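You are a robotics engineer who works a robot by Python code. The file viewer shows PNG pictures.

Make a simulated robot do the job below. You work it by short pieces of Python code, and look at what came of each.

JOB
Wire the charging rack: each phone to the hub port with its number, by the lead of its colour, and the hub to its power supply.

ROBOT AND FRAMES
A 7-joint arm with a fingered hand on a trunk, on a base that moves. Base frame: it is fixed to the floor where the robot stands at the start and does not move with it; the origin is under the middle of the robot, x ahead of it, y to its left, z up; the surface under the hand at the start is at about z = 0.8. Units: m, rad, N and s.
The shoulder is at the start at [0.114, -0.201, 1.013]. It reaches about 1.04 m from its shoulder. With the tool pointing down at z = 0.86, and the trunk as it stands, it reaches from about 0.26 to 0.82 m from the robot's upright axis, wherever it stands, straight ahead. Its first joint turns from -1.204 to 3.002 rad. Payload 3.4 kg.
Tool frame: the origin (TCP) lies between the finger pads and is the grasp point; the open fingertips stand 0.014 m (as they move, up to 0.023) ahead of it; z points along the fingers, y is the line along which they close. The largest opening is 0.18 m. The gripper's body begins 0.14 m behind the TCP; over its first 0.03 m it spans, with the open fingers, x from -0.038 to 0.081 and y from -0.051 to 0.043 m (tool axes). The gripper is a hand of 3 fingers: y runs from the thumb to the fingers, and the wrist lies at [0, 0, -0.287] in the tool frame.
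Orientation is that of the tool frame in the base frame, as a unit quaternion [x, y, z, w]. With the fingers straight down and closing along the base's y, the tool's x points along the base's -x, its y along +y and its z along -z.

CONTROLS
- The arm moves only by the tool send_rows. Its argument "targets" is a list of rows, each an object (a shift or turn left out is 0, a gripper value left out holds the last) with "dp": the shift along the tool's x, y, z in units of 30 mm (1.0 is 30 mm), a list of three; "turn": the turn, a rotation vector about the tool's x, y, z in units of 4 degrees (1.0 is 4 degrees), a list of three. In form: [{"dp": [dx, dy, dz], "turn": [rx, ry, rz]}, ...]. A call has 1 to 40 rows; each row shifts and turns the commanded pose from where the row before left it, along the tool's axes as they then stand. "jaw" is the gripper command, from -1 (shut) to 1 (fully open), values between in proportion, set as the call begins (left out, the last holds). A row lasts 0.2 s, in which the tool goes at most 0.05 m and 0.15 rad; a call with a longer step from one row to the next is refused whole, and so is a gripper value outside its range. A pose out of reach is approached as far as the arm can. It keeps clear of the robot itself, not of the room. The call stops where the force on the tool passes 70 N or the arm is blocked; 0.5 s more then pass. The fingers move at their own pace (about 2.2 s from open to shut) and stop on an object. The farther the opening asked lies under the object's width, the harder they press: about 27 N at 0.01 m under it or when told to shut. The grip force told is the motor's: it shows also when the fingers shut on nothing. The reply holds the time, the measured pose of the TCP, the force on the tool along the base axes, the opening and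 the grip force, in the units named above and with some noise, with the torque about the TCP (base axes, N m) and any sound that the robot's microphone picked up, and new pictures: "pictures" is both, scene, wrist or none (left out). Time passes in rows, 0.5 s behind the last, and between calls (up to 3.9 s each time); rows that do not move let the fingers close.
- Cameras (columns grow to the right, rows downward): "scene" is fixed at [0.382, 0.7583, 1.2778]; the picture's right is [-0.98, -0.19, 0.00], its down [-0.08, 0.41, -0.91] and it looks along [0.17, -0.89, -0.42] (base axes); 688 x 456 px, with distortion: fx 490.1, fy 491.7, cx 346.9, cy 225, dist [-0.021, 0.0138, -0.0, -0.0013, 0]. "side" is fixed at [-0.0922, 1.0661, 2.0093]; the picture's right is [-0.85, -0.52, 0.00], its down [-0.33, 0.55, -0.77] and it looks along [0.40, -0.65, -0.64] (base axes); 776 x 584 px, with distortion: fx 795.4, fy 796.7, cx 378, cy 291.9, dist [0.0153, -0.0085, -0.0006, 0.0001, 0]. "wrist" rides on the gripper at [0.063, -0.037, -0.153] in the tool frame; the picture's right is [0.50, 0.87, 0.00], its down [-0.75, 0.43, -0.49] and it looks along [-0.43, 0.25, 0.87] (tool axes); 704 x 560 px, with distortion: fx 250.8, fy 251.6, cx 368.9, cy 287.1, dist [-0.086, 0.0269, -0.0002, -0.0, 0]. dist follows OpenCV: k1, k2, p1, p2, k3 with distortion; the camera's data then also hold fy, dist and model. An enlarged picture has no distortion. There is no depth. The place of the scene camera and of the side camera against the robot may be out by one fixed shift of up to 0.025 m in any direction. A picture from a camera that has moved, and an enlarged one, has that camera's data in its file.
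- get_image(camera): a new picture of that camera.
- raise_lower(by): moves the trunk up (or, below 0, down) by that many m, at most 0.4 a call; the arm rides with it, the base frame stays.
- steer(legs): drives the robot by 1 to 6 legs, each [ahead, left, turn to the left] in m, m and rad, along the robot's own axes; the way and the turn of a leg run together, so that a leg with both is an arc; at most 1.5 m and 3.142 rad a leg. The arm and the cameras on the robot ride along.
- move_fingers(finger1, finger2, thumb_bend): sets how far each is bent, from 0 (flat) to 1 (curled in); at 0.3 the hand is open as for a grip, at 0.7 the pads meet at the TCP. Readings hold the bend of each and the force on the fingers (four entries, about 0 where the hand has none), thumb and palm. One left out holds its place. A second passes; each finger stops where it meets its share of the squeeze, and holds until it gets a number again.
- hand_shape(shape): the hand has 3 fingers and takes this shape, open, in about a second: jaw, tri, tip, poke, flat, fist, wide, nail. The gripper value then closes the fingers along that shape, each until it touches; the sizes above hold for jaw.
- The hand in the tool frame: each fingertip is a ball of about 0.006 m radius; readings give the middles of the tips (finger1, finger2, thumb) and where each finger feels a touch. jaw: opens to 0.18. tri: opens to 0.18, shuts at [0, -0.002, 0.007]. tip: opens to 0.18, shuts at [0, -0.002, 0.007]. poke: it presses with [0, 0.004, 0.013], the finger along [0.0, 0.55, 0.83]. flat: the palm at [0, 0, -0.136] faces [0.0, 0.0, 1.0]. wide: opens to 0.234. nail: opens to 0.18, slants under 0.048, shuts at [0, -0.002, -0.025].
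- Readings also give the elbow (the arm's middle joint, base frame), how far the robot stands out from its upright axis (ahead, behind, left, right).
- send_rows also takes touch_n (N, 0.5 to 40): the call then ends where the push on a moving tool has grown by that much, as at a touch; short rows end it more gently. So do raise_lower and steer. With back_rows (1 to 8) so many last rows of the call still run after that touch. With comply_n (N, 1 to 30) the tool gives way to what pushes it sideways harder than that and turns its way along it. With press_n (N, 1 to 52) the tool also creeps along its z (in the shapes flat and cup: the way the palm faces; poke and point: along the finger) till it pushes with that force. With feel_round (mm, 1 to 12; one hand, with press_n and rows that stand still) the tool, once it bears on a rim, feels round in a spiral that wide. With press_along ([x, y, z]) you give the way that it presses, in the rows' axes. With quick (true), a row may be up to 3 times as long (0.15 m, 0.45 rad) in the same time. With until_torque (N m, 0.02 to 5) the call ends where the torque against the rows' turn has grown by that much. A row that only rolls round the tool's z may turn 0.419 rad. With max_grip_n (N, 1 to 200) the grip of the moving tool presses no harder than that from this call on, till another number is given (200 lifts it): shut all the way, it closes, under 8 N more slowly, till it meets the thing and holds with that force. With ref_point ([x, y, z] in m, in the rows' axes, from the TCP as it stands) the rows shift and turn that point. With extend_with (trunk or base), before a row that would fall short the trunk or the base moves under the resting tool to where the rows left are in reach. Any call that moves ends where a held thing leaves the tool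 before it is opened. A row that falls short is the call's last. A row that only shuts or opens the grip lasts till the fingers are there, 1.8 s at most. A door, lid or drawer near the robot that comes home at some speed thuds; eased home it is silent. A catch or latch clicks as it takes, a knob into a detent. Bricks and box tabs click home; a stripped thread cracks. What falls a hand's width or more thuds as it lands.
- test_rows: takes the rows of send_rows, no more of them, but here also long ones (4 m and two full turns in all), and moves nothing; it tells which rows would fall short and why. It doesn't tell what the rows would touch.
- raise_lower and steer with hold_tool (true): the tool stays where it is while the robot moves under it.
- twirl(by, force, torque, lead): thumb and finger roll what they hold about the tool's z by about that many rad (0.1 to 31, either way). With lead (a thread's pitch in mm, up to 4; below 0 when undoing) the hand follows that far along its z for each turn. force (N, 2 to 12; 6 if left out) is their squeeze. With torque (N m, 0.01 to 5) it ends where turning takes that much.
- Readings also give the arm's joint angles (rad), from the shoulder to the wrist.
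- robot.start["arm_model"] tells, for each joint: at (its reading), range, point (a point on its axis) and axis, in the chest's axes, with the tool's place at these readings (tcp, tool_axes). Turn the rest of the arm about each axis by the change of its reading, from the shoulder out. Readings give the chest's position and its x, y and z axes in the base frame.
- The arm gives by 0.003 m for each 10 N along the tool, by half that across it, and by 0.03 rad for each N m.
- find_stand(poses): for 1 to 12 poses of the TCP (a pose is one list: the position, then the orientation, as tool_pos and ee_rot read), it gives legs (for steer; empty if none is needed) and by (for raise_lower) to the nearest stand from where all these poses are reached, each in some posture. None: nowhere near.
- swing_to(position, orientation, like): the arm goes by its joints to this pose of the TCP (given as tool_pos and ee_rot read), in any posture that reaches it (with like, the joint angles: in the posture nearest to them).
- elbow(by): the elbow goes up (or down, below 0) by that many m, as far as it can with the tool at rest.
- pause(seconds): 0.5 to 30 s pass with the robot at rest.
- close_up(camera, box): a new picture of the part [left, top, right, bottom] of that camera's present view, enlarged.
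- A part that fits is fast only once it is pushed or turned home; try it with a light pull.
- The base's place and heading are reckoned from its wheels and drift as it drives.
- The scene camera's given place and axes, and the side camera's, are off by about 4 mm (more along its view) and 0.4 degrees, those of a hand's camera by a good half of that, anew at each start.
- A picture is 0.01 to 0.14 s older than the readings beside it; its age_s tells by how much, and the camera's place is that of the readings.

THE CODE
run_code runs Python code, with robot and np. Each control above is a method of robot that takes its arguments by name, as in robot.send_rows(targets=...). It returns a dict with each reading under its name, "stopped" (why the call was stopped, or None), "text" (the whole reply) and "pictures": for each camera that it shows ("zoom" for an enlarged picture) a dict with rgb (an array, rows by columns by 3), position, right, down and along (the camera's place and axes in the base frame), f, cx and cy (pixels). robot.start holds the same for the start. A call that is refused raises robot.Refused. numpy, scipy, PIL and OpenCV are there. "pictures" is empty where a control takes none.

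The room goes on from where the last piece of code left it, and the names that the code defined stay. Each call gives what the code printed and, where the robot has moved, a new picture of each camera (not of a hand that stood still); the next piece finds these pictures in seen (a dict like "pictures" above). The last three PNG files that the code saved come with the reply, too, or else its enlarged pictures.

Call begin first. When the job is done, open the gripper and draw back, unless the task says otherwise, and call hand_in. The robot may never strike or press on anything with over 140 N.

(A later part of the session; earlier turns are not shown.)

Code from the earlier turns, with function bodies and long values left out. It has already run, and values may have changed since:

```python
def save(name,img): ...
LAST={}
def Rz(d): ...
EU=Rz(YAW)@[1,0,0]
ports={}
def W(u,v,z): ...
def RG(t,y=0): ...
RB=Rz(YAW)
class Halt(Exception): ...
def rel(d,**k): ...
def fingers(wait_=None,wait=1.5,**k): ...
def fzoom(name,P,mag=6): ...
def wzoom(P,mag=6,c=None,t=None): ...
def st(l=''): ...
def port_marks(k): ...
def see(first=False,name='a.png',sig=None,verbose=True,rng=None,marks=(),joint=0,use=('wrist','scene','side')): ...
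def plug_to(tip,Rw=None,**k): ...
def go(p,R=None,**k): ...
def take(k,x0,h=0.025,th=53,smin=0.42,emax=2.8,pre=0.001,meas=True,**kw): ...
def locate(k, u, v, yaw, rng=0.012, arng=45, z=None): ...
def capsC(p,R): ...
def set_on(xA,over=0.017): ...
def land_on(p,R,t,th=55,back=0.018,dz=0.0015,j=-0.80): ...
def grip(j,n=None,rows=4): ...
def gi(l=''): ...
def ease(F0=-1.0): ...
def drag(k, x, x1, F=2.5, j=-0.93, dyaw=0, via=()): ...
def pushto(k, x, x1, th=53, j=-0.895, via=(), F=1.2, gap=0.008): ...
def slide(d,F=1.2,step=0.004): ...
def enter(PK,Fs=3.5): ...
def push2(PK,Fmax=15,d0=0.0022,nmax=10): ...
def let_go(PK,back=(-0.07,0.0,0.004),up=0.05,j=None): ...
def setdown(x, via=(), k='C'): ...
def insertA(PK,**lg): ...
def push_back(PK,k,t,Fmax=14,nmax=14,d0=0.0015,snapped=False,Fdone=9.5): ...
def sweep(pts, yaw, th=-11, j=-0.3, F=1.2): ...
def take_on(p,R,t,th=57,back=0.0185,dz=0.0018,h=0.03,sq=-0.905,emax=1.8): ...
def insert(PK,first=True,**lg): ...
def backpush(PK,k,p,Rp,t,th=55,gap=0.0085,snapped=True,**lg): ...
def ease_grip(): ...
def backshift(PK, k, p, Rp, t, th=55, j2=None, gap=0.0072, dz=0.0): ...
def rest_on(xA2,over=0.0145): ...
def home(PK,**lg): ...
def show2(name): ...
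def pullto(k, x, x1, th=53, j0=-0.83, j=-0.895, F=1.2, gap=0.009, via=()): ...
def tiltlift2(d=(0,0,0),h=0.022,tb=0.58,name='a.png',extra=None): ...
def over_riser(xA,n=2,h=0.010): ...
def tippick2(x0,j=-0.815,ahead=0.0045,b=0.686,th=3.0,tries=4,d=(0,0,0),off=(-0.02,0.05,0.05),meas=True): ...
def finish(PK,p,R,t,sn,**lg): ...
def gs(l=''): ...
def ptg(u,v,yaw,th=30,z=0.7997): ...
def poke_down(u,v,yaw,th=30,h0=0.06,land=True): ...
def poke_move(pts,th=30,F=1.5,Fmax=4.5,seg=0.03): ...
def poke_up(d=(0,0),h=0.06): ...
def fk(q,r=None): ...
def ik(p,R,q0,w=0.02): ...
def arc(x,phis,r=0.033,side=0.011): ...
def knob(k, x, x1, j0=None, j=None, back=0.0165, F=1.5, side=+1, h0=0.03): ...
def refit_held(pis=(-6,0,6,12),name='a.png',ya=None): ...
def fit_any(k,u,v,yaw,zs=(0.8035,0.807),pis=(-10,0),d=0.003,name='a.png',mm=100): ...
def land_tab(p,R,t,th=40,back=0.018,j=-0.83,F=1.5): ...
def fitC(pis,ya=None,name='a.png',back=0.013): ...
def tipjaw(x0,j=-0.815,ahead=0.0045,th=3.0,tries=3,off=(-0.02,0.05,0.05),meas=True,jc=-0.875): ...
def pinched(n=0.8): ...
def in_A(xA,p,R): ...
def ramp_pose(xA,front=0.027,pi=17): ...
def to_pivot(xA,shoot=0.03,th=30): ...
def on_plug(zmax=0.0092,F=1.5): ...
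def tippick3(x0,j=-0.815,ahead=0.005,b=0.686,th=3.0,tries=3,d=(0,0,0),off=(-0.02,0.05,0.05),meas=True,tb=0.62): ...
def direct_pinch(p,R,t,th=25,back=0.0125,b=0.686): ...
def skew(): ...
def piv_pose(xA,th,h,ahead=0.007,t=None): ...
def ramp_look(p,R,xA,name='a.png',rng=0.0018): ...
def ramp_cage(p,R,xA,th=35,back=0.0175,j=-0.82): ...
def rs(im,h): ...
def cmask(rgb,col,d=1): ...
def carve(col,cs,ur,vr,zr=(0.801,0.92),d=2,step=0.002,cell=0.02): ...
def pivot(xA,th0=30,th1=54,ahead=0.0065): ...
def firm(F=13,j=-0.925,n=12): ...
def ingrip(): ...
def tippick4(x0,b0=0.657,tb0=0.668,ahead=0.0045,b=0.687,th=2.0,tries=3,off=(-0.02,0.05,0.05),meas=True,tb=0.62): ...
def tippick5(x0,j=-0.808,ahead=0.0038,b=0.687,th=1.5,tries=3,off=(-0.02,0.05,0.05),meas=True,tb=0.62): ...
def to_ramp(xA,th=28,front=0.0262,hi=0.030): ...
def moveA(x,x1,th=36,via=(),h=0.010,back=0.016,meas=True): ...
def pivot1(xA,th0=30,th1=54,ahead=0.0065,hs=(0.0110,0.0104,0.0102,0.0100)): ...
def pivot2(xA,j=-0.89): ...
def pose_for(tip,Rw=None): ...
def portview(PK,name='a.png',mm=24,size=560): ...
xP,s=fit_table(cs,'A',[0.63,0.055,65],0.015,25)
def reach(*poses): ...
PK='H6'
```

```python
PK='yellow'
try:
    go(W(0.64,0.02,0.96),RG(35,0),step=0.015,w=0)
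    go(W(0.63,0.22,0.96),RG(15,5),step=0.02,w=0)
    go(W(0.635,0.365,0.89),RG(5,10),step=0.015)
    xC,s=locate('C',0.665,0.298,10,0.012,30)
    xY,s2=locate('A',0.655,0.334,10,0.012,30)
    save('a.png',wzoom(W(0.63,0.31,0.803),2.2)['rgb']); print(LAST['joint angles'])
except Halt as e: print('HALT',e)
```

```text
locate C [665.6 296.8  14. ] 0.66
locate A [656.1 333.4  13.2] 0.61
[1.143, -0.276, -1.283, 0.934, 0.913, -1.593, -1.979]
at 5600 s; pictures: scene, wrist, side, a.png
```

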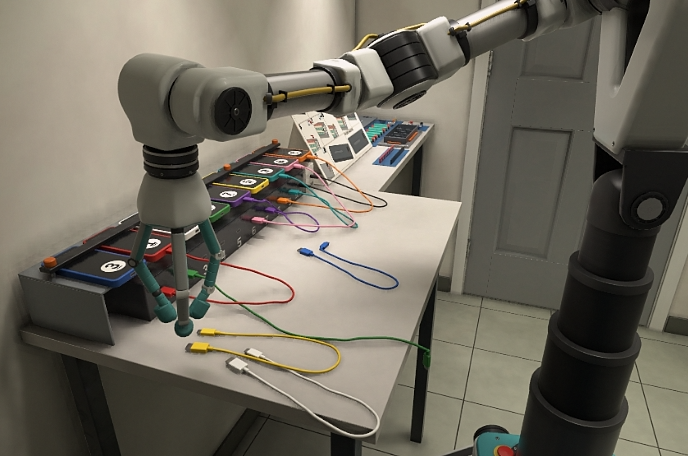

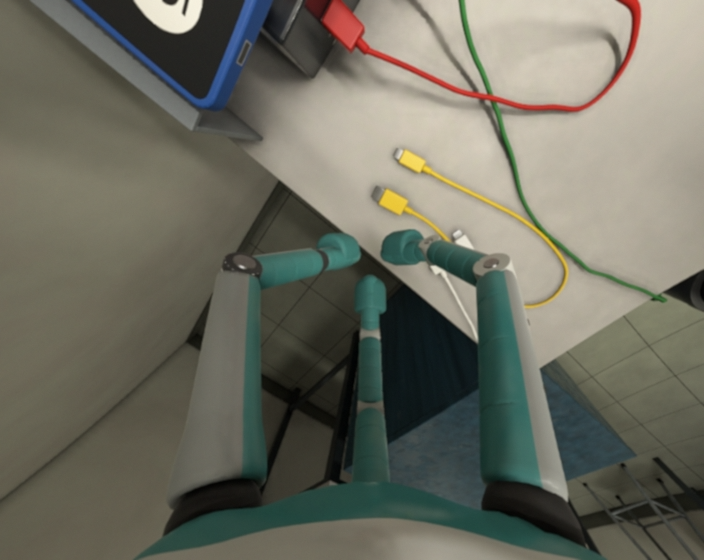

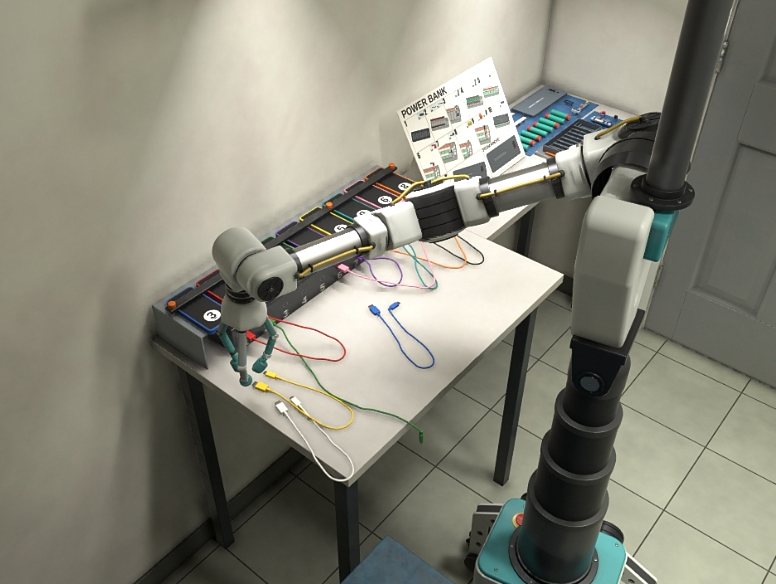

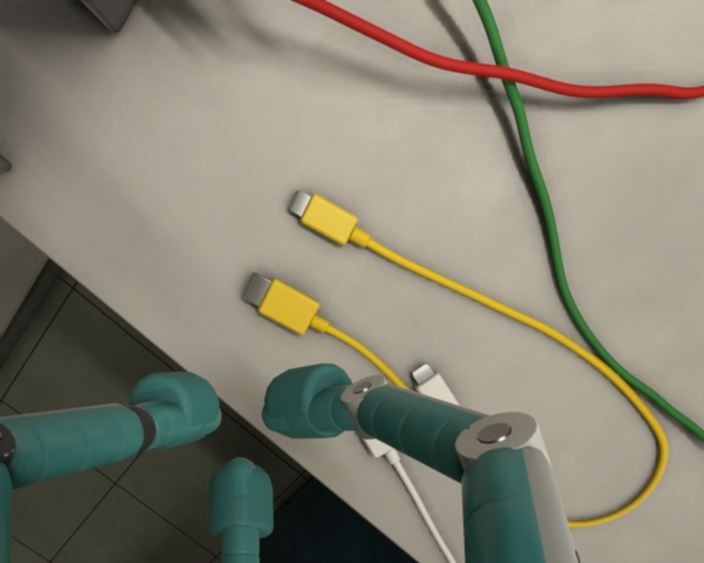

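```python
try:
    out=tippick5(xC)
    ingrip()
except Halt as e:
    print('HALT',e)
```

```text
fit C [665.9 298.2  14. ] 0.64
  refit [-1.1 -1.2  0.1] 0.64
  landed [0.9 0.5 2.3] x [ 12.8 -13.6] h [11.3 11.4]
  touch p [654.2 294.8 818.7] F [0.2 0.2 1.1] b [0.66, 0.66, 0.66] ff [0.0, 0.0, 1.2] touch [None, None, [-0.3, -13.6, 12.9]]
no sockets seen
  tilt [ 0.3  8.5 13.3] [0.62, 0.28, 0.47] tips in plug frame [[-19.1, -12.1, 3.7], [-18.8, 14.3, 3.7], [2.1, 1.5, 7.5]]
no sockets seen
  tilt [ 2.4 11.4 15.5] [0.41, 0.5, 0.66] tips in plug frame [[-16.5, -14.3, 3.3], [-15.8, 12.3, 2.1], [5.7, -1.3, 7.7]]
  state tips [[13.8, 6.4, 6.7], [-13.1, 7.4, 7.0], [0.3, -15.5, 7.0]] ff [0.4, 2.4, 0.5] w 0.0162 gf 0.1 F [-0.7  0.3  3.1] touch [[12.3, 10.2, 15.5], [-9.6, 9.6, 14.2], [-0.1, -12.7, 11.5]]
  closed x [  8.1 -13.5] h [8.1 8.3] p [654.6 293.5 815. ] F [-0.4  0.1  2.5] b [0.68, 0.66, 0.66] ff [2.3, 2.7, 0.0] touch [[3.5, 6.8, 7.7], [-8.2, 6.7, 7.9], None]
!! stopped in row 2: the held thing left the tool; the commanded pose is now the measured one
STOPPED: stopped in row 2: the held thing left the tool; the commanded pose is now the measured one
  again [661.1 290.4   4.6] 0.57
  refit [-0.2  1.3  0.2] 0.68
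  landed [-0.5  0.1  0.3] x [ 12.7 -13.5] h [ 9.2 10. ]
  touch p [649.  290.9 816.7] F [ 0.  -0.1  0.5] b [0.66, 0.66, 0.67] ff [0.1, 0.0, 0.6] touch [None, None, [-0.8, -13.9, 13.7]]
no sockets seen
  tilt [ 5.3 12.4  2.2] [0.57, 0.48, 0.55] tips in plug frame [[-14.5, -10.6, 2.1], [-16.0, 12.7, -0.5], [5.3, 2.7, 5.1]]
  state tips [[11.9, 5.9, 6.7], [-11.1, 6.6, 6.0], [-0.3, -14.7, 7.0]] ff [1.6, 1.2, 2.1] w 0.0171 gf 0.8 F [ 0.6 -0.4  1.4] touch [[6.6, 5.9, 7.6], [-6.7, 5.5, 6.2], [-0.6, -9.3, 9.8]]
  again [656.8 292.5   5.7] 0.61
  refit [-0.3 -1.8 -0.2] 0.65
  landed [ 0.2 -1.7  1.5] x [ 12.9 -13.1] h [11.6 11. ]
  touch p [645.3 287.8 817.9] F [-0.1  0.1  0.5] b [0.66, 0.66, 0.66] ff [0.0, 0.1, 0.3] touch []
no sockets seen
  tilt [ 0.7 15.3 11.3] [0.62, 0.43, 0.64] tips in plug frame [[-17.5, -13.9, -0.6], [-16.8, 12.3, -0.2], [3.9, -3.6, 6.3]]
  state tips [[13.2, 6.1, 8.5], [-13.1, 8.4, 7.0], [0.8, -14.3, 7.9]] ff [2.2, 0.0, 0.7] w 0.0156 gf 0.1 F [ 0.3 -0.1  2.5] touch [[11.1, 10.2, 15.3], None, [0.1, -12.5, 13.1]]
  closed x [11.1 -8.9] h [7.9 7.6] p [647.8 289.2 813.8] F [-0.1 -0.2 -0.4] b [0.67, 0.68, 0.67] ff [5.2, 5.3, 0.1] touch [[6.9, 8.0, 6.4], [-5.2, 7.9, 5.7], None]
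  up x [11.1 -8.9] h [16.2 15.9] p [646.4 289.  822.1] F [ 0.3 -0.1  0.1] b [0.67, 0.68, 0.67] ff [5.3, 5.4, 0.2] touch [[7.1, 7.8, 5.4], [-5.2, 8.8, 5.5], None]
  up x [ 10.2 -11. ] h [30.5 30.3] p [646.5 288.5 837.1] F [-0.7 -0.1  0. ] b [0.68, 0.67, 0.62] ff [4.2, 4.2, 0.1] touch [[6.1, 6.7, 7.3], [-5.2, 6.5, 7.6], None]
  t [ 1.6 -0.2  0.8] 1 tip [660.66 294.85 825.6 ] rpy [-0.8  4.7 18.4] slip [-1.8  4.  -0.3] [0.53, 0.49, 0.63]
  grip [-13.6  -0.6   3.6]
  grip [-13.6  -0.6   3.6] 6.6
at 5687 s; pictures: scene, wrist, side, a.png
```

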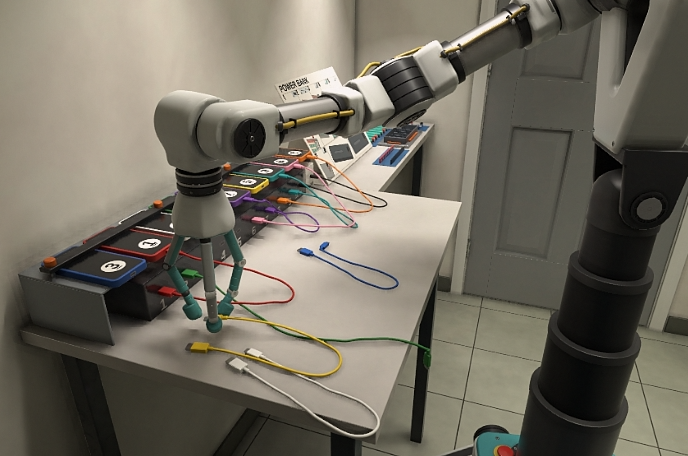

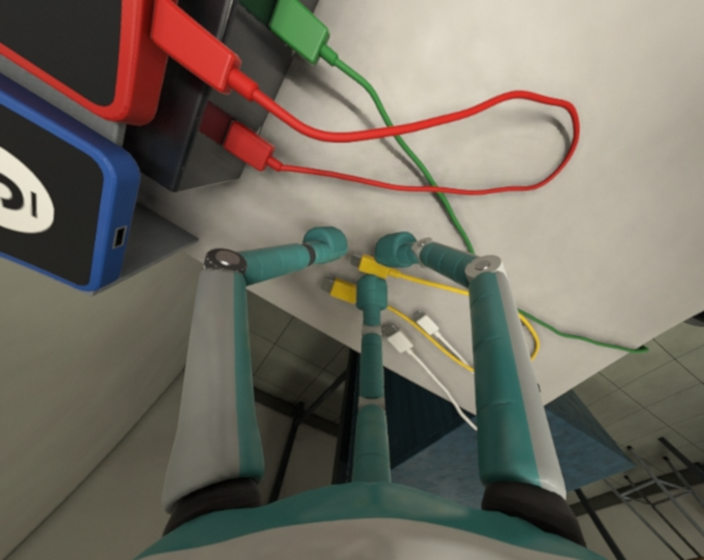

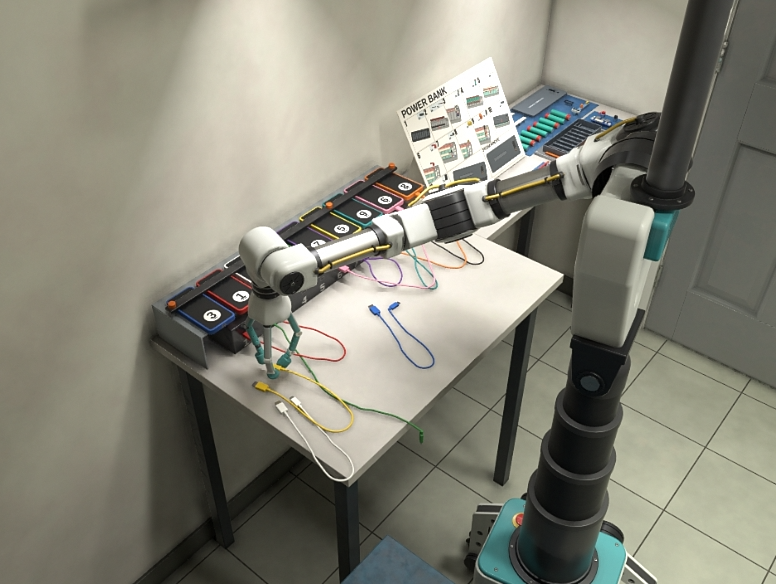

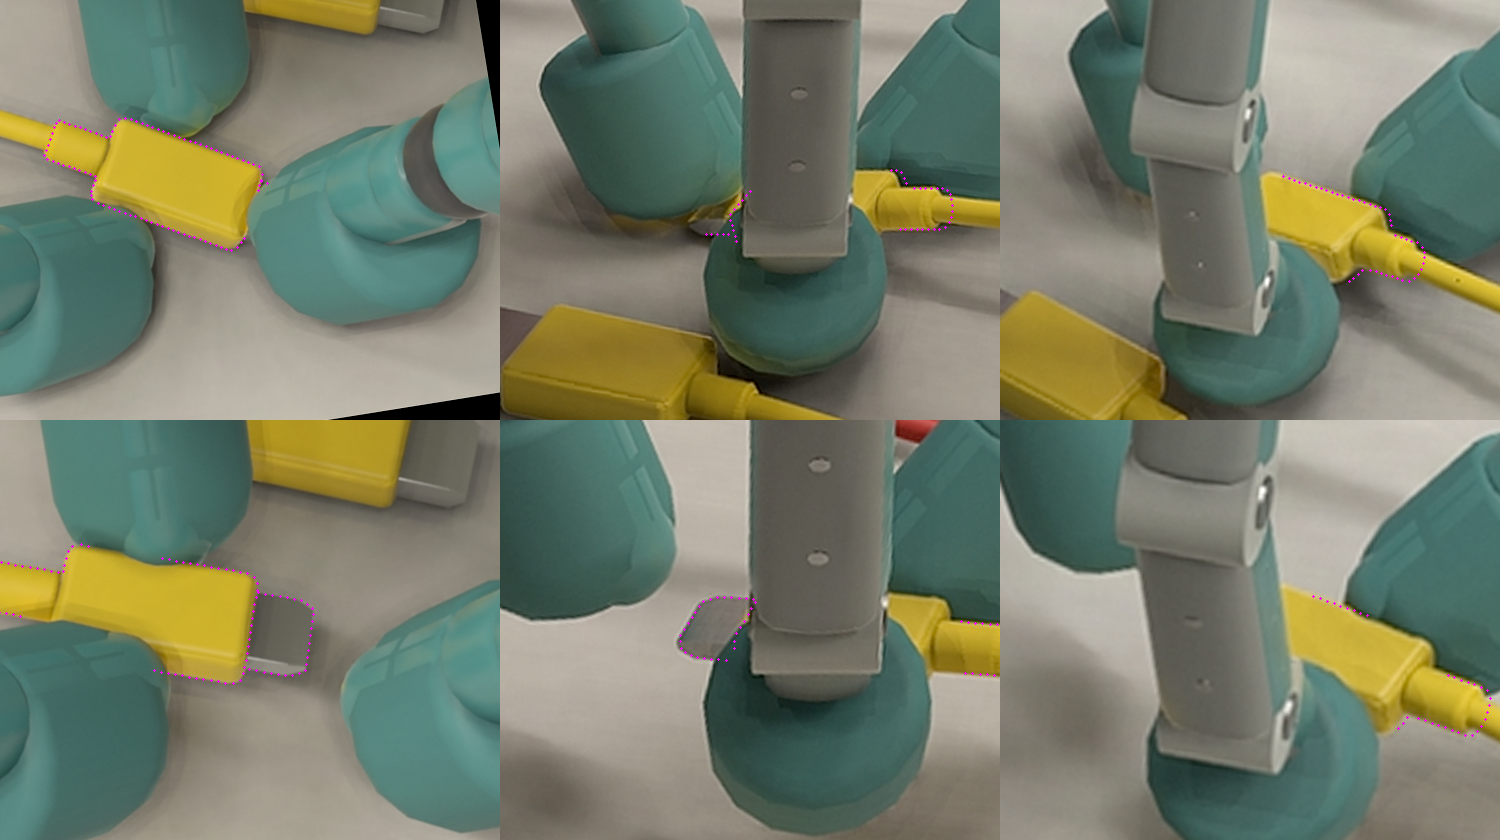

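```python
try:
    print('skew',skew())
    xY=to_pivot(xY,shoot=0)
    print(xY); ingrip(); gi('now'); print('skew',skew())
except Halt as e:
    print('HALT',e)
```

```text
skew 13.774201820958583
over x [10.1 -9.7] y [  4.3   8.1 -24.6] ff [4.3, 4.2, 0.1] w 0.016 touch [[5.9, 6.4, 7.0], [-6.0, 7.5, 7.5], None]
  t [0.6 0.7 1.5] 1 tip [682.66 339.92 827.83] rpy [ -6.1 -18.3  14.6] slip [-0.1 -0.8 -2. ] [0.49, 0.64, 0.63]
  riser [657.4 334.8  12.6] 0.6
  pinch in A frame [ 5.   0.  25.9] tail [-7.2 -1.6 17.2] grip [-13.7   0.7   4.5] theta 11.3
[ 0.6574  0.3348 12.6239]
  grip [-13.7   0.7   4.5] 11.3
now tips [[10.1, 4.3, 6.4], [-9.7, 8.1, 7.6], [-0.3, -24.6, 7.5]] ff [4.3, 4.2, 0.1] w 0.016 gf 4.3 F [ 0.  -0.2 -0.3] touch [[5.9, 6.4, 7.0], [-6.0, 7.5, 7.5], None]
skew 15.194032074669991
at 5691 s; pictures: scene, wrist, side, a.png
```

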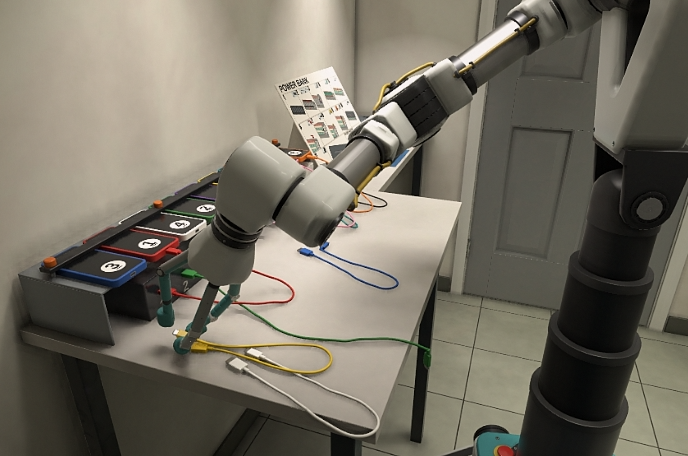

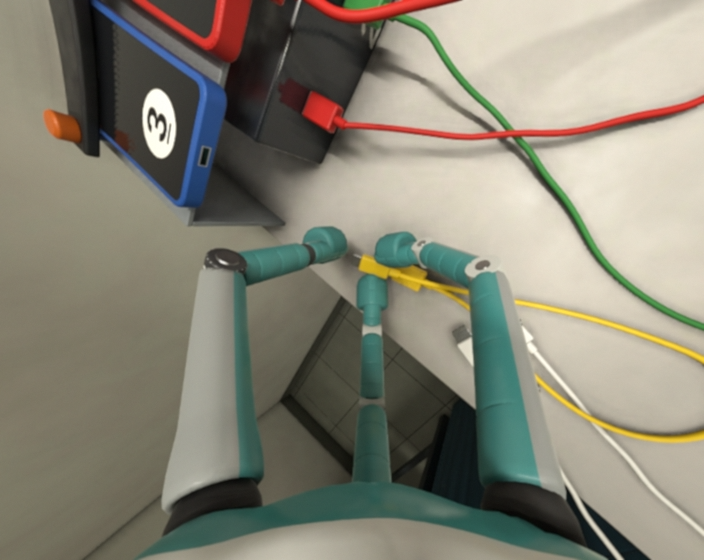

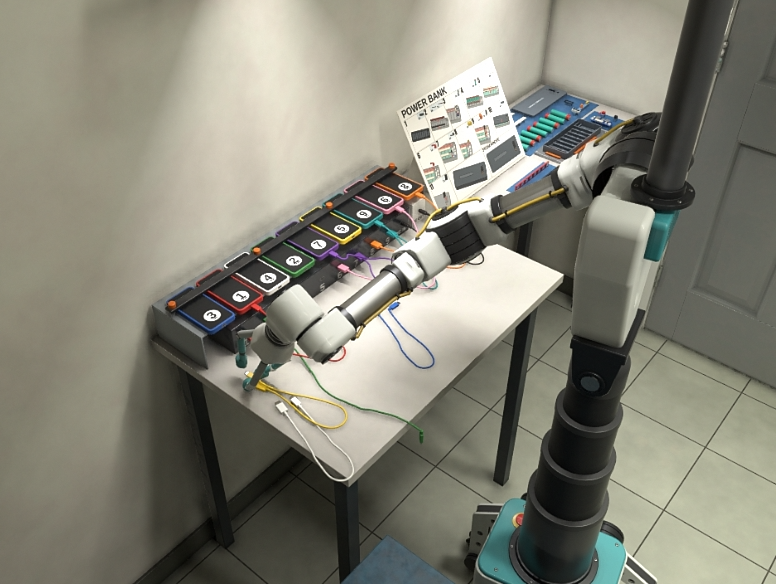

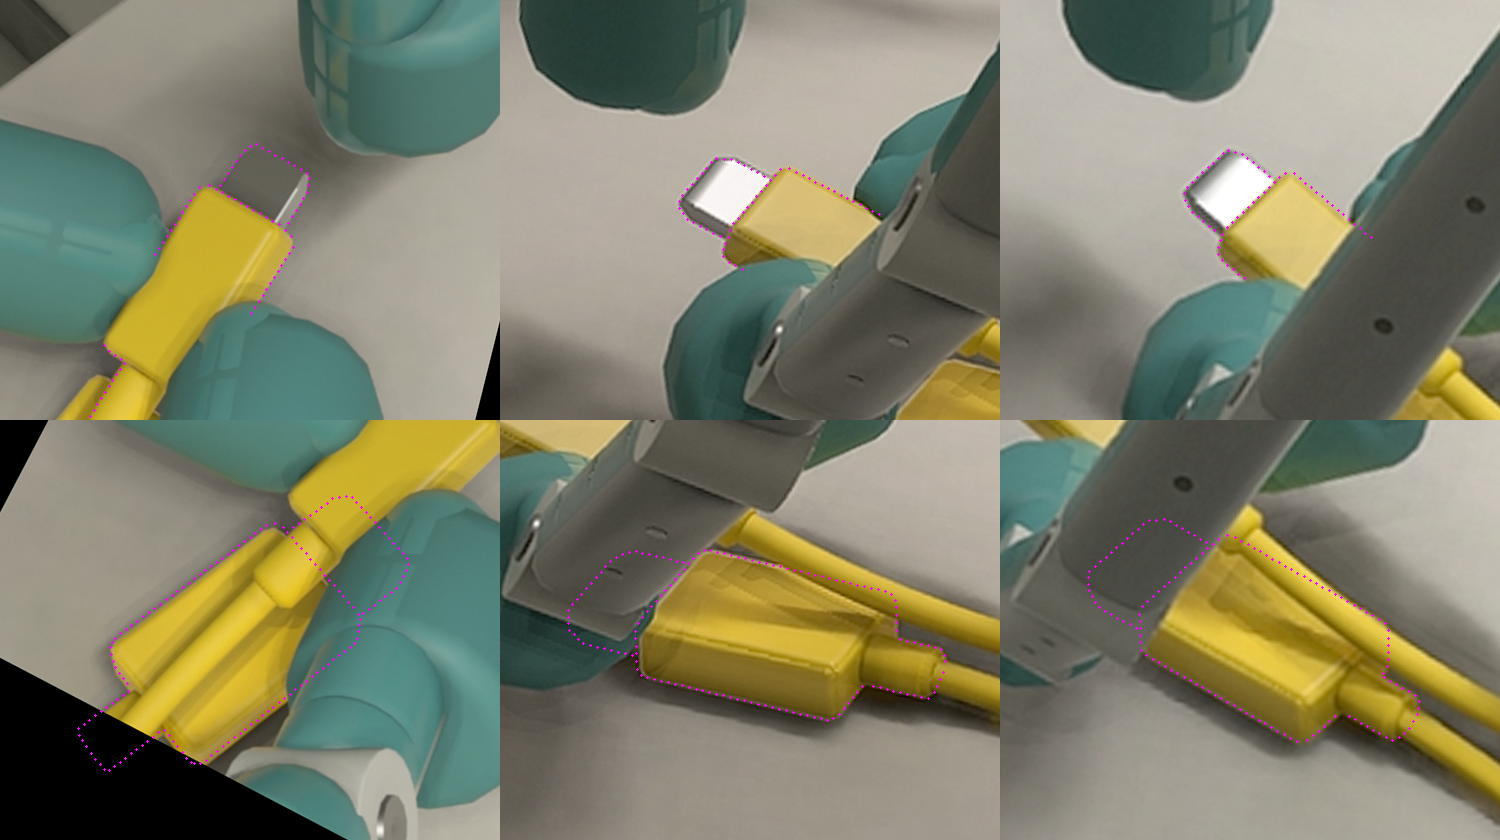

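```python
try:
    p,R=pivot1(xY,hs=(0.0110,0.0102,0.0098,0.0094)); gi('now'); print('skew',skew())
except Halt as e:
    print('HALT',e)
```

```text
lean x [10.1 -9.7] h [14.6 11.6] p [663.7 336.1 822. ] F [ 0.2 -0.   0.3] b [0.68, 0.67, 0.62] ff [4.2, 4.2, 0.0] touch [[5.9, 5.8, 6.8], [-6.3, 7.1, 8.3], None]
  lean x [10.1 -9.7] h [14.8 11.5] p [663.1 336.3 822.2] F [ 0.  -0.1  0.4] b [0.68, 0.67, 0.62] ff [4.3, 4.1, 0.0] touch [[5.7, 5.2, 7.3], [-5.8, 6.0, 8.6], None]
  lean x [ 10.1 -10.7] h [14.3  9.8] p [659.9 337.5 821.6] F [ 0.4 -0.3  0.5] b [0.68, 0.67, 0.62] ff [4.4, 3.9, 0.0] touch [[5.9, 5.7, 7.0], [-5.8, 6.9, 8.8], None]
  lean x [ 10.1 -10.8] h [13.3  8.6] p [659.  334.2 820.2] F [0.  0.4 0.5] b [0.68, 0.67, 0.62] ff [4.2, 4.2, 0.1] touch [[6.3, 4.8, 7.3], [-5.4, 6.6, 7.9], None]
  t [0.1 0.7 1.4] 1 tip [682.43 338.18 809.74] rpy [-13.2   0.5   8.2] slip [-1.8  0.1  0.5] [0.45, 0.58, 0.6]
  pinch in A frame [ 3.6 -0.4 12.8] tail [-9.4  0.5 10.4] grip [-14.9  -0.5   2.5] theta 54.7
now tips [[10.1, 4.3, 6.4], [-10.8, 8.8, 8.2], [-0.3, -24.6, 7.5]] ff [4.2, 4.2, 0.1] w 0.0151 gf 4.2 F [0.  0.4 0.5] touch [[6.3, 4.8, 7.3], [-5.4, 6.6, 7.9], None]
skew 11.616651901920216
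at 5699 s; pictures: scene, wrist, side, a.png
```

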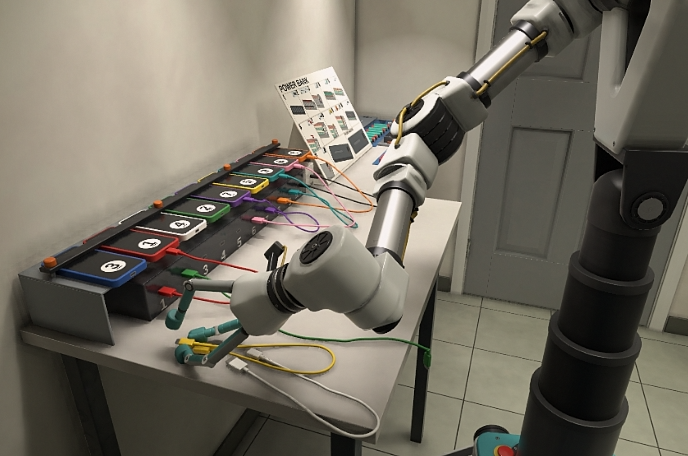

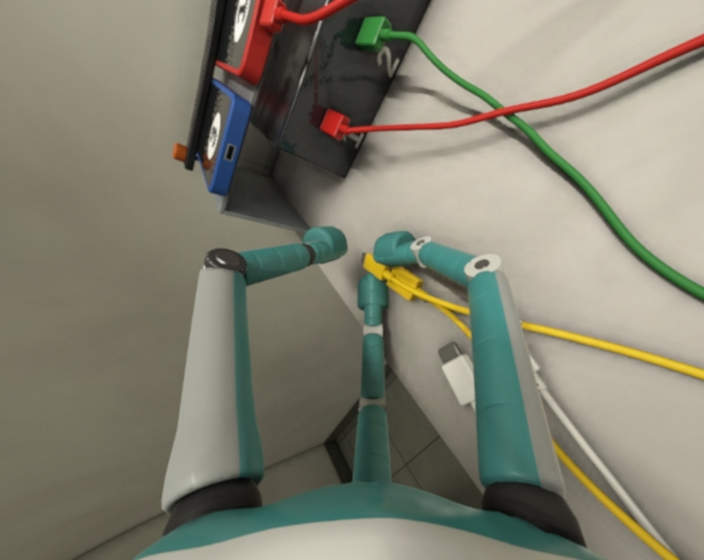

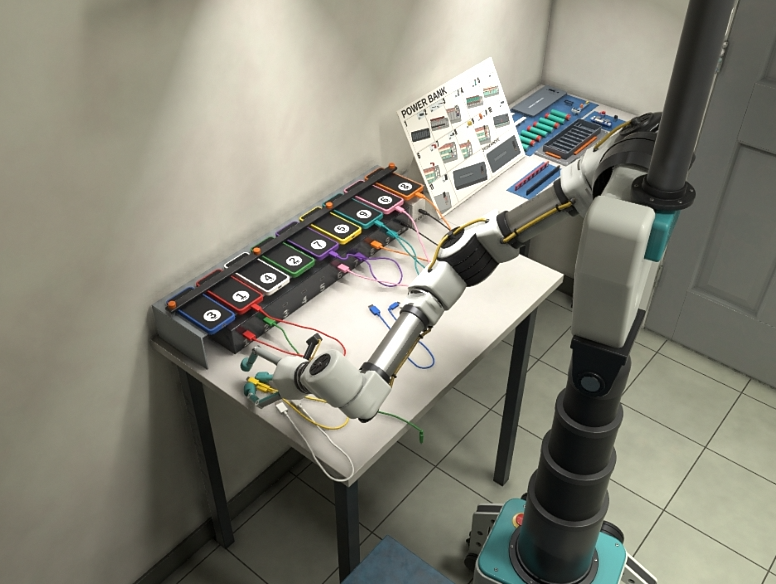

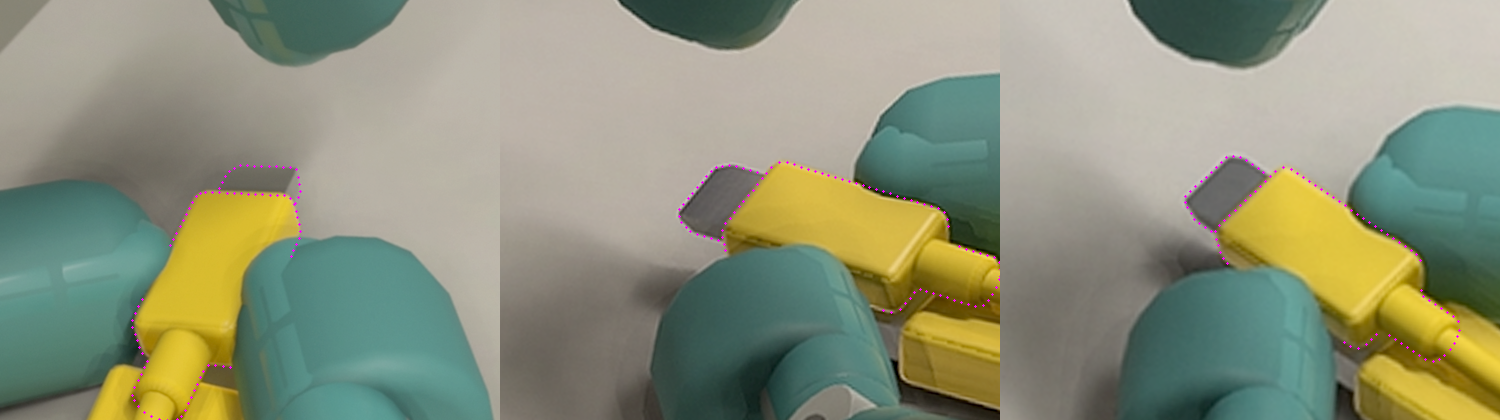

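```python
try:
    fingers(thumb_bend=0.662,wait=0.5); gs('thumb'); pinched()
    p,R=pivot2(xY); gi('now')
except Halt as e:
    print('HALT',e)
```

```text
thumb x [  9.1 -11.6] y [  4.8   5.4 -15.3] ff [3.5, 3.5, 0.0] w 0.0074 touch [[4.4, 4.9, 7.2], [-8.1, 4.7, 6.6], None]
  jaw x [  9.5 -11.2] y [  5.5   5.1 -10.9] ff [2.9, 2.7, 0.0] w 0.0107 touch [[5.4, 4.9, 7.5], [-5.8, 6.1, 6.5], None]
  t [0.1 0.7 1.5] 1 tip [683.08 335.28 809.88] rpy [ 2.   1.7 -1.5] slip [ 0.5 -1.7  0.4] [0.5, 0.58, 0.56]
  pinch in A frame [ 4.4 -1.  12.5] tail [-8.5  3.3 11.2] grip [-14.5  -1.    1.8] theta 56.0
now tips [[9.5, 5.5, 6.9], [-11.2, 5.1, 7.3], [0.2, -10.9, 6.4]] ff [2.9, 2.7, 0.0] w 0.0107 gf 0.0 F [-0.1  0.1 -0.1] touch [[5.4, 4.9, 7.5], [-5.8, 6.1, 6.5], None]
at 5704 s; pictures: scene, wrist, side, a.png
```

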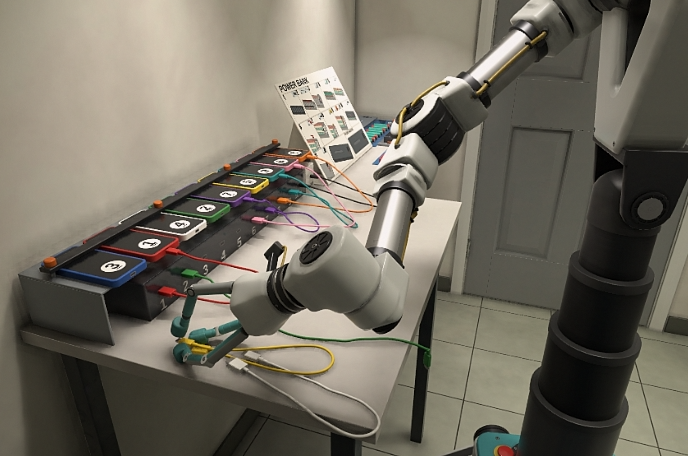

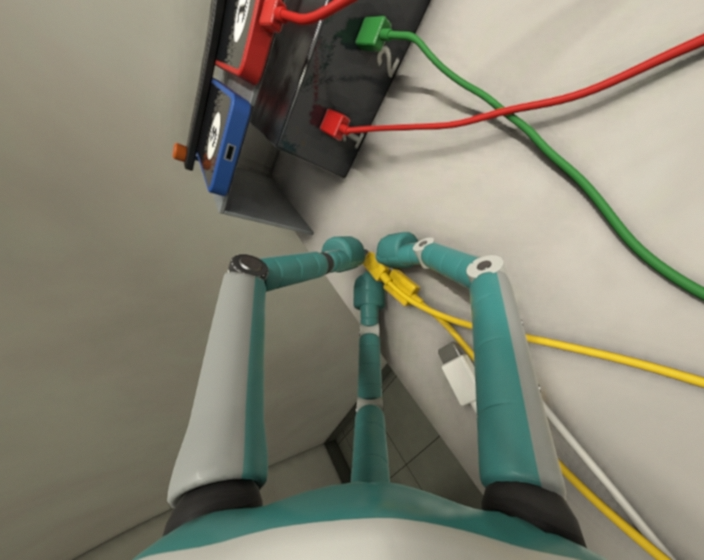

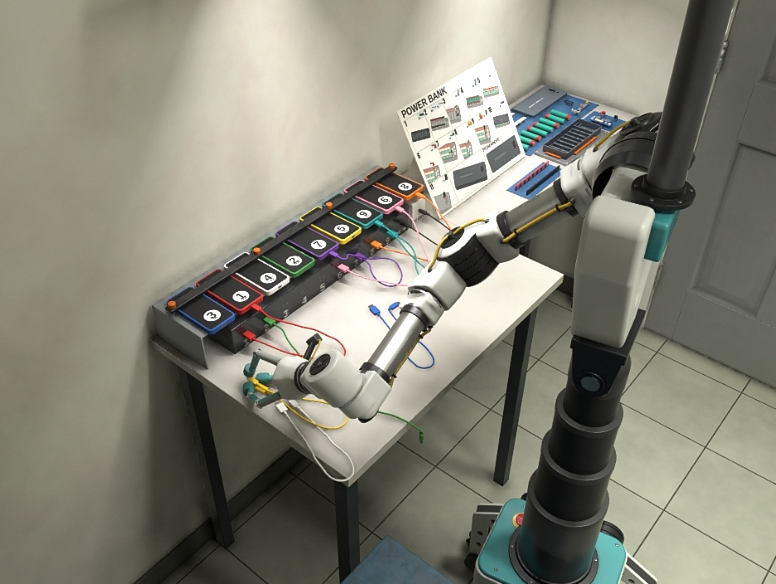

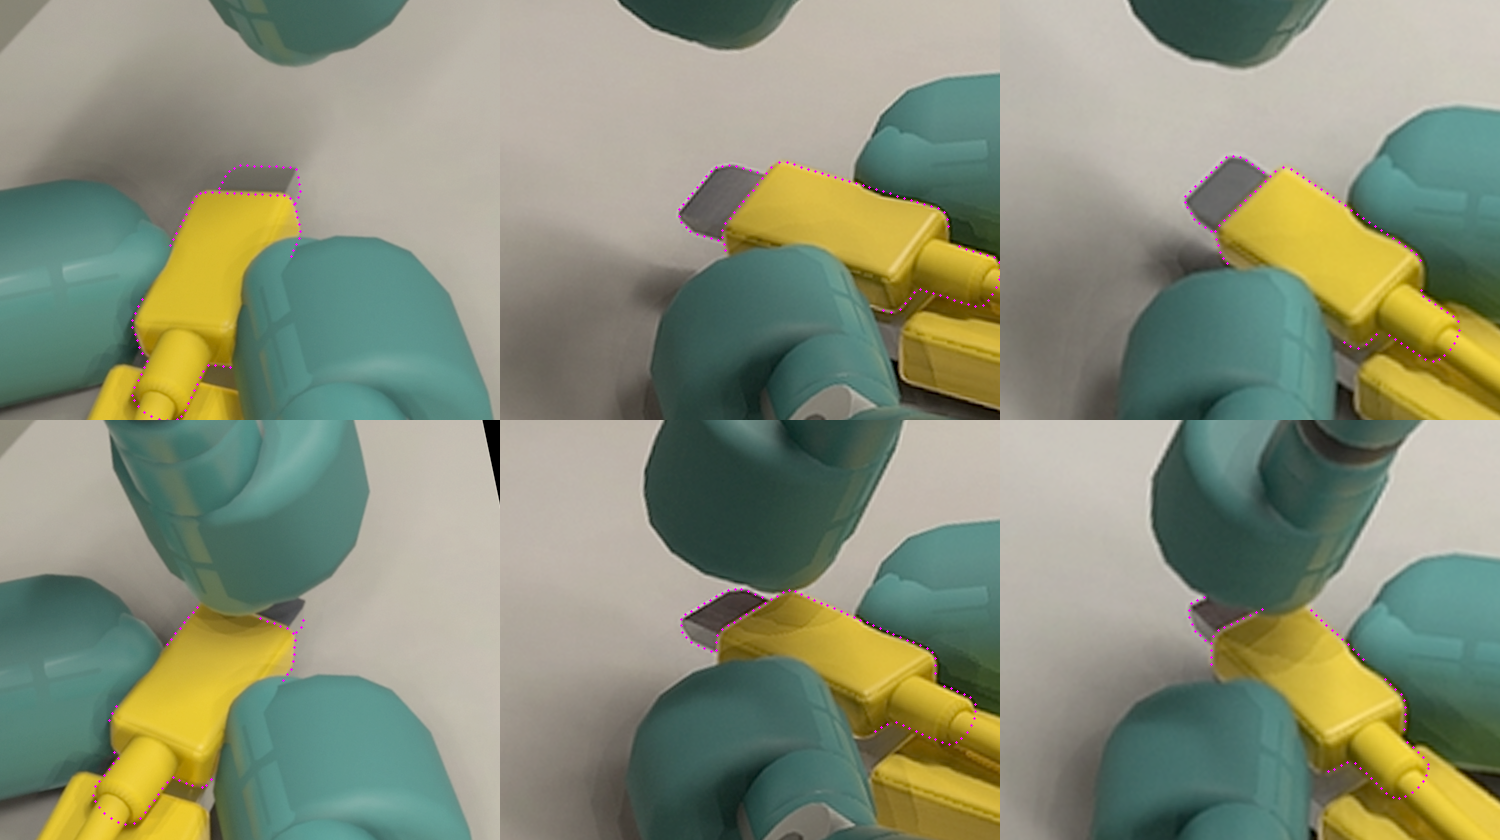

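```python
try:
    rel([0,0,0.006],step=0.002,lrn=False); gs('up'); pinched()
    firm(); p,R,tip=see(True,rng=0.0024,sig=(2,2,2,6,6,6)); ingrip()
except Halt as e:
    print('HALT',e)
```

```text
up x [ 10.8 -10.3] y [  5.8   6.3 -10.9] ff [3.8, 3.9, 0.0] w 0.0099 touch [[5.8, 5.4, 6.8], [-5.7, 6.2, 8.2], None]
  -0.925 x [ 10.1 -10.1] y [ 2.6  3.5 -5.4] ff [6.0, 5.9, 1.8] w 0.0077 touch [[5.8, 3.4, 7.7], [-6.6, 3.1, 7.3], [-0.2, -1.4, 7.9]]
  firm after 16 s x [  8.7 -10.4] y [  4.4   5.2 -10.2] ff [13.2, 13.2, 0.0] w 0.0068 touch [[6.7, 5.4, 7.3], [-5.8, 4.3, 8.2], None]
  t [0.2 0.6 2.1] 1 tip [683.25 336.36 814.61] rpy [ 3.   0.7 -1.5] slip [-0.2 -1.1 -1.1] [0.53, 0.56, 0.59]
  grip [-14.3   0.1   3.1] 55.0
at 5723 s; pictures: scene, wrist, side, a.png
```

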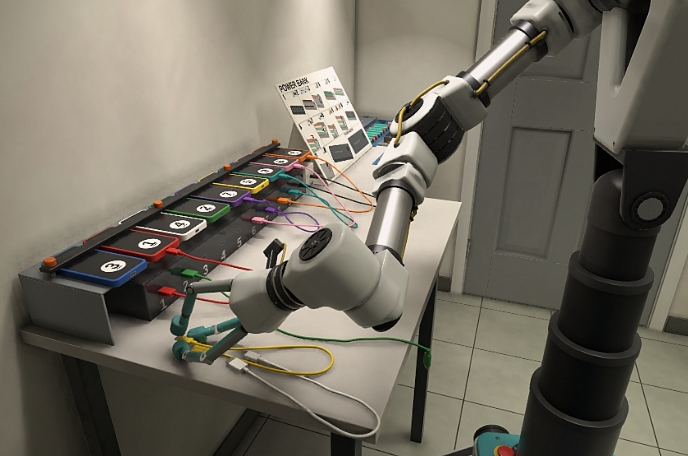

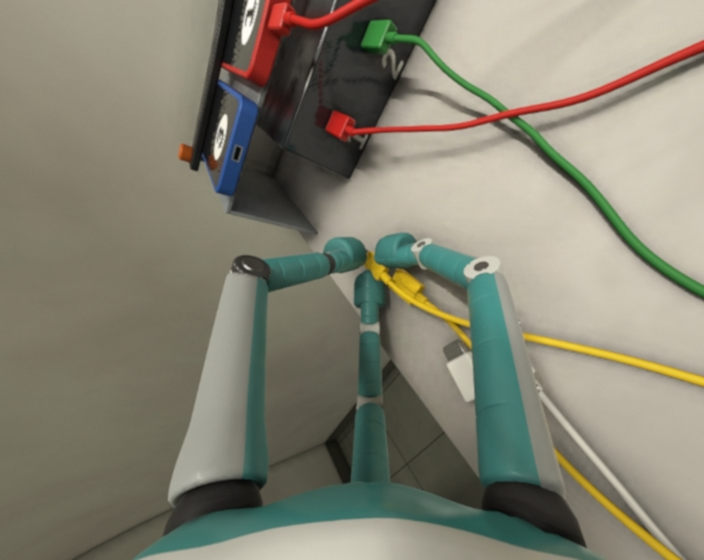

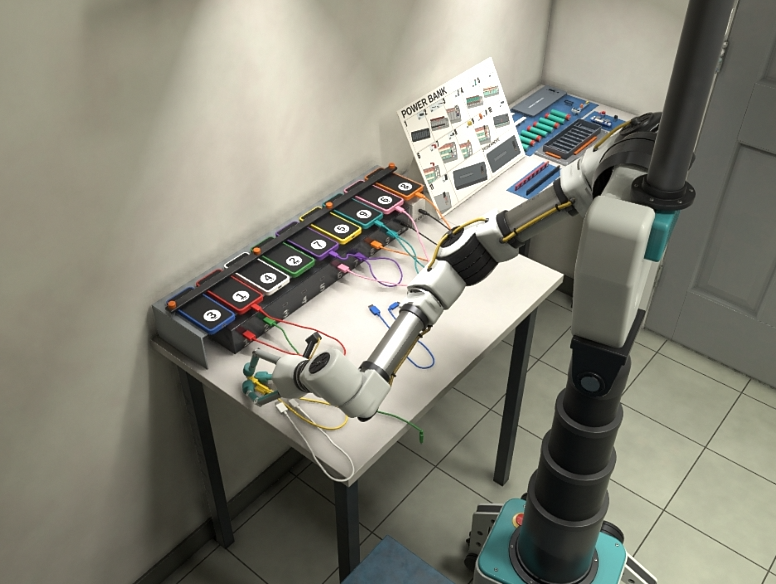

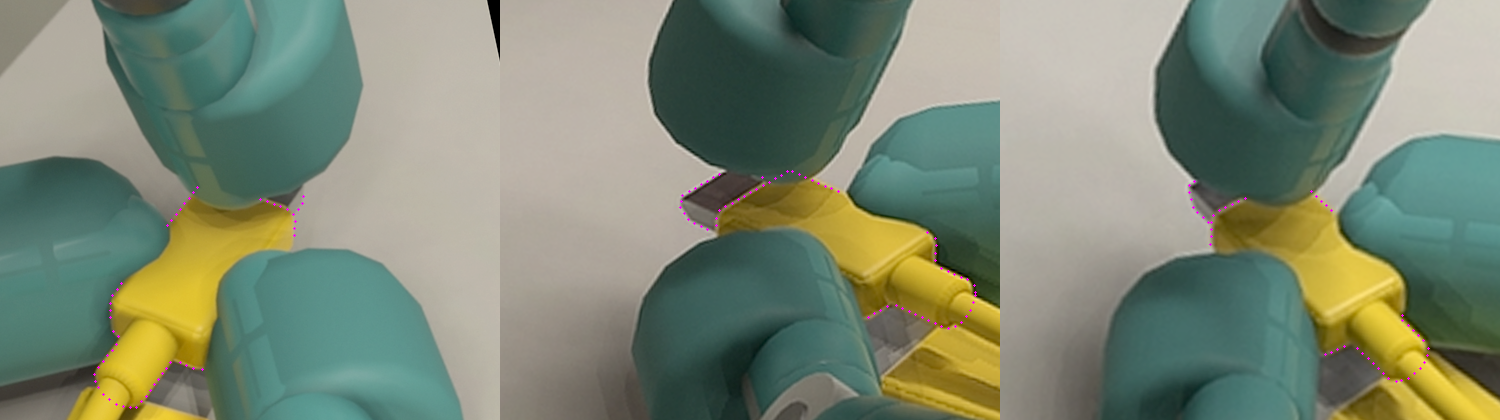

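```python
P=[pose_for(W(*x)) for x in ((0.68,0.32,0.92),(0.67,0.25,1.08),(0.67,0.10,1.13),(0.69,-0.05,1.10),(0.70,-0.083,1.0),(0.725,-0.083,0.897))]
print(reach(*P))
try:
    go(*P[0],step=0.008,w=0); pinched(); gs('a')
    go(*P[1],step=0.008,w=0.5); pinched(); gs('b'); st('b')
except Halt as e: print('HALT',e)
save('a.png',fzoom('scene',W(0.6,0.25,0.92),1.8)['rgb'])
```

```text
every row is in reach
!! stopped in row 1: the held thing left the tool; the commanded pose is now the measured one
STOPPED: stopped in row 1: the held thing left the tool; the commanded pose is now the measured one
a x [ 8.7 -9.1] y [  4.4   6.1 -10.2] ff [17.6, 17.7, 0.0] w 0.0068 touch [[5.9, 5.0, 7.2], [-6.1, 4.7, 7.2], None]
b x [ 8.7 -9.1] y [  4.4   6.1 -10.2] ff [20.6, 20.5, 0.0] w 0.0069 touch [[5.8, 4.2, 6.9], [-5.6, 5.8, 6.4], None]
b p [ 646.3  250.  1090.2] F [-0.1 -0.4 -0.2] b [0.68, 0.68, 0.68] ff [20.6, 20.5, 0.0] touch [[5.8, 4.2, 6.9], [-5.6, 5.8, 6.4], None]
at 5734 s; pictures: scene, wrist, side, a.png
```

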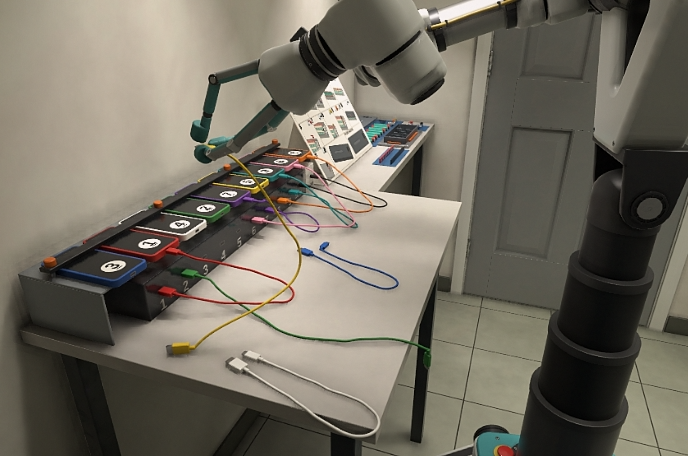

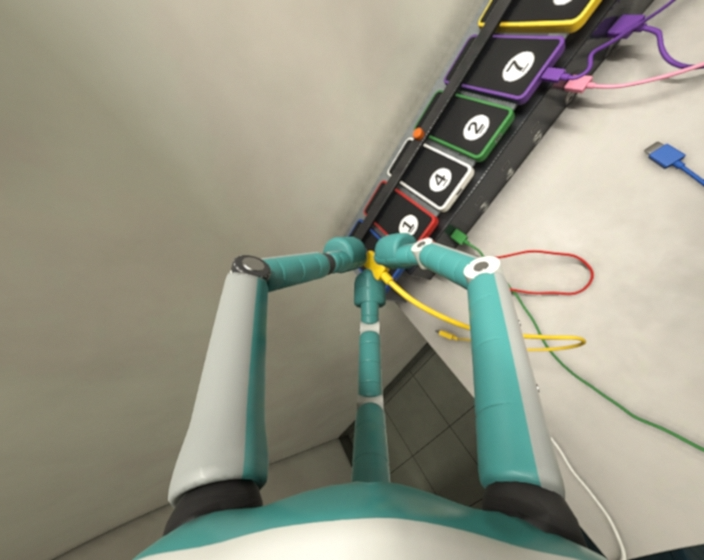

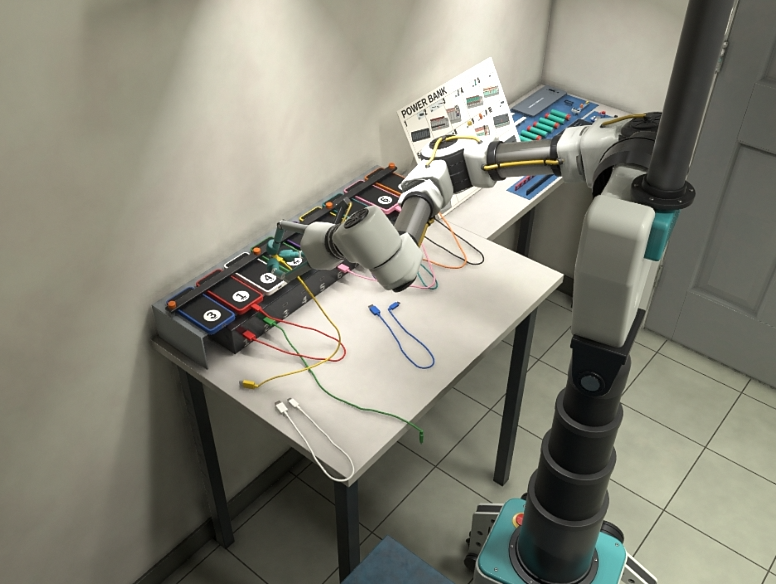

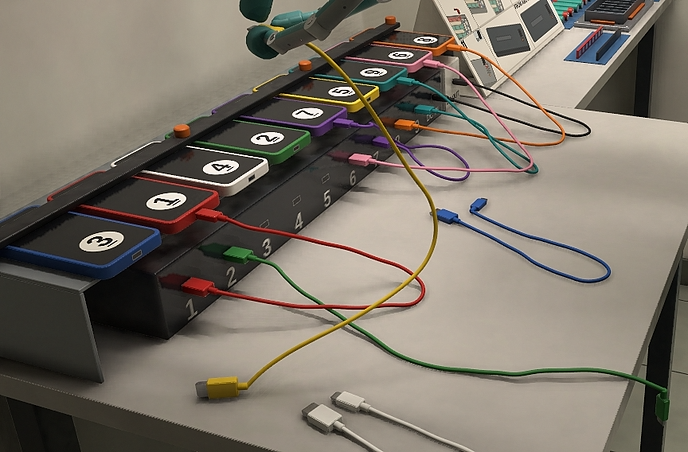

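```python
P=[pose_for(W(*x)) for x in ((0.66,0.26,1.24),(0.66,0.15,1.24),(0.66,0.05,1.24),(0.66,0.03,1.12),(0.68,-0.06,1.02),(0.725,-0.083,0.897))]
print(reach(*P))
try:
    go(*P[0],step=0.005,w=1.5); pinched(); gs('a'); st('a')
except Halt as e: print('HALT',e)
save('a.png',fzoom('scene',W(0.62,0.25,0.92),1.8)['rgb'])
```

```text
every row is in reach
a x [ 8.7 -9.1] y [  4.4   6.1 -10.2] ff [21.7, 21.8, 0.1] w 0.0068 touch [[5.0, 5.0, 7.8], [-5.2, 5.4, 7.3], None]
a p [ 635.5  255.9 1251.4] F [ 0.2 -0.3 -0.3] b [0.68, 0.68, 0.68] ff [21.7, 21.8, 0.1] touch [[5.0, 5.0, 7.8], [-5.2, 5.4, 7.3], None]
at 5743 s; pictures: scene, wrist, side, a.png
```

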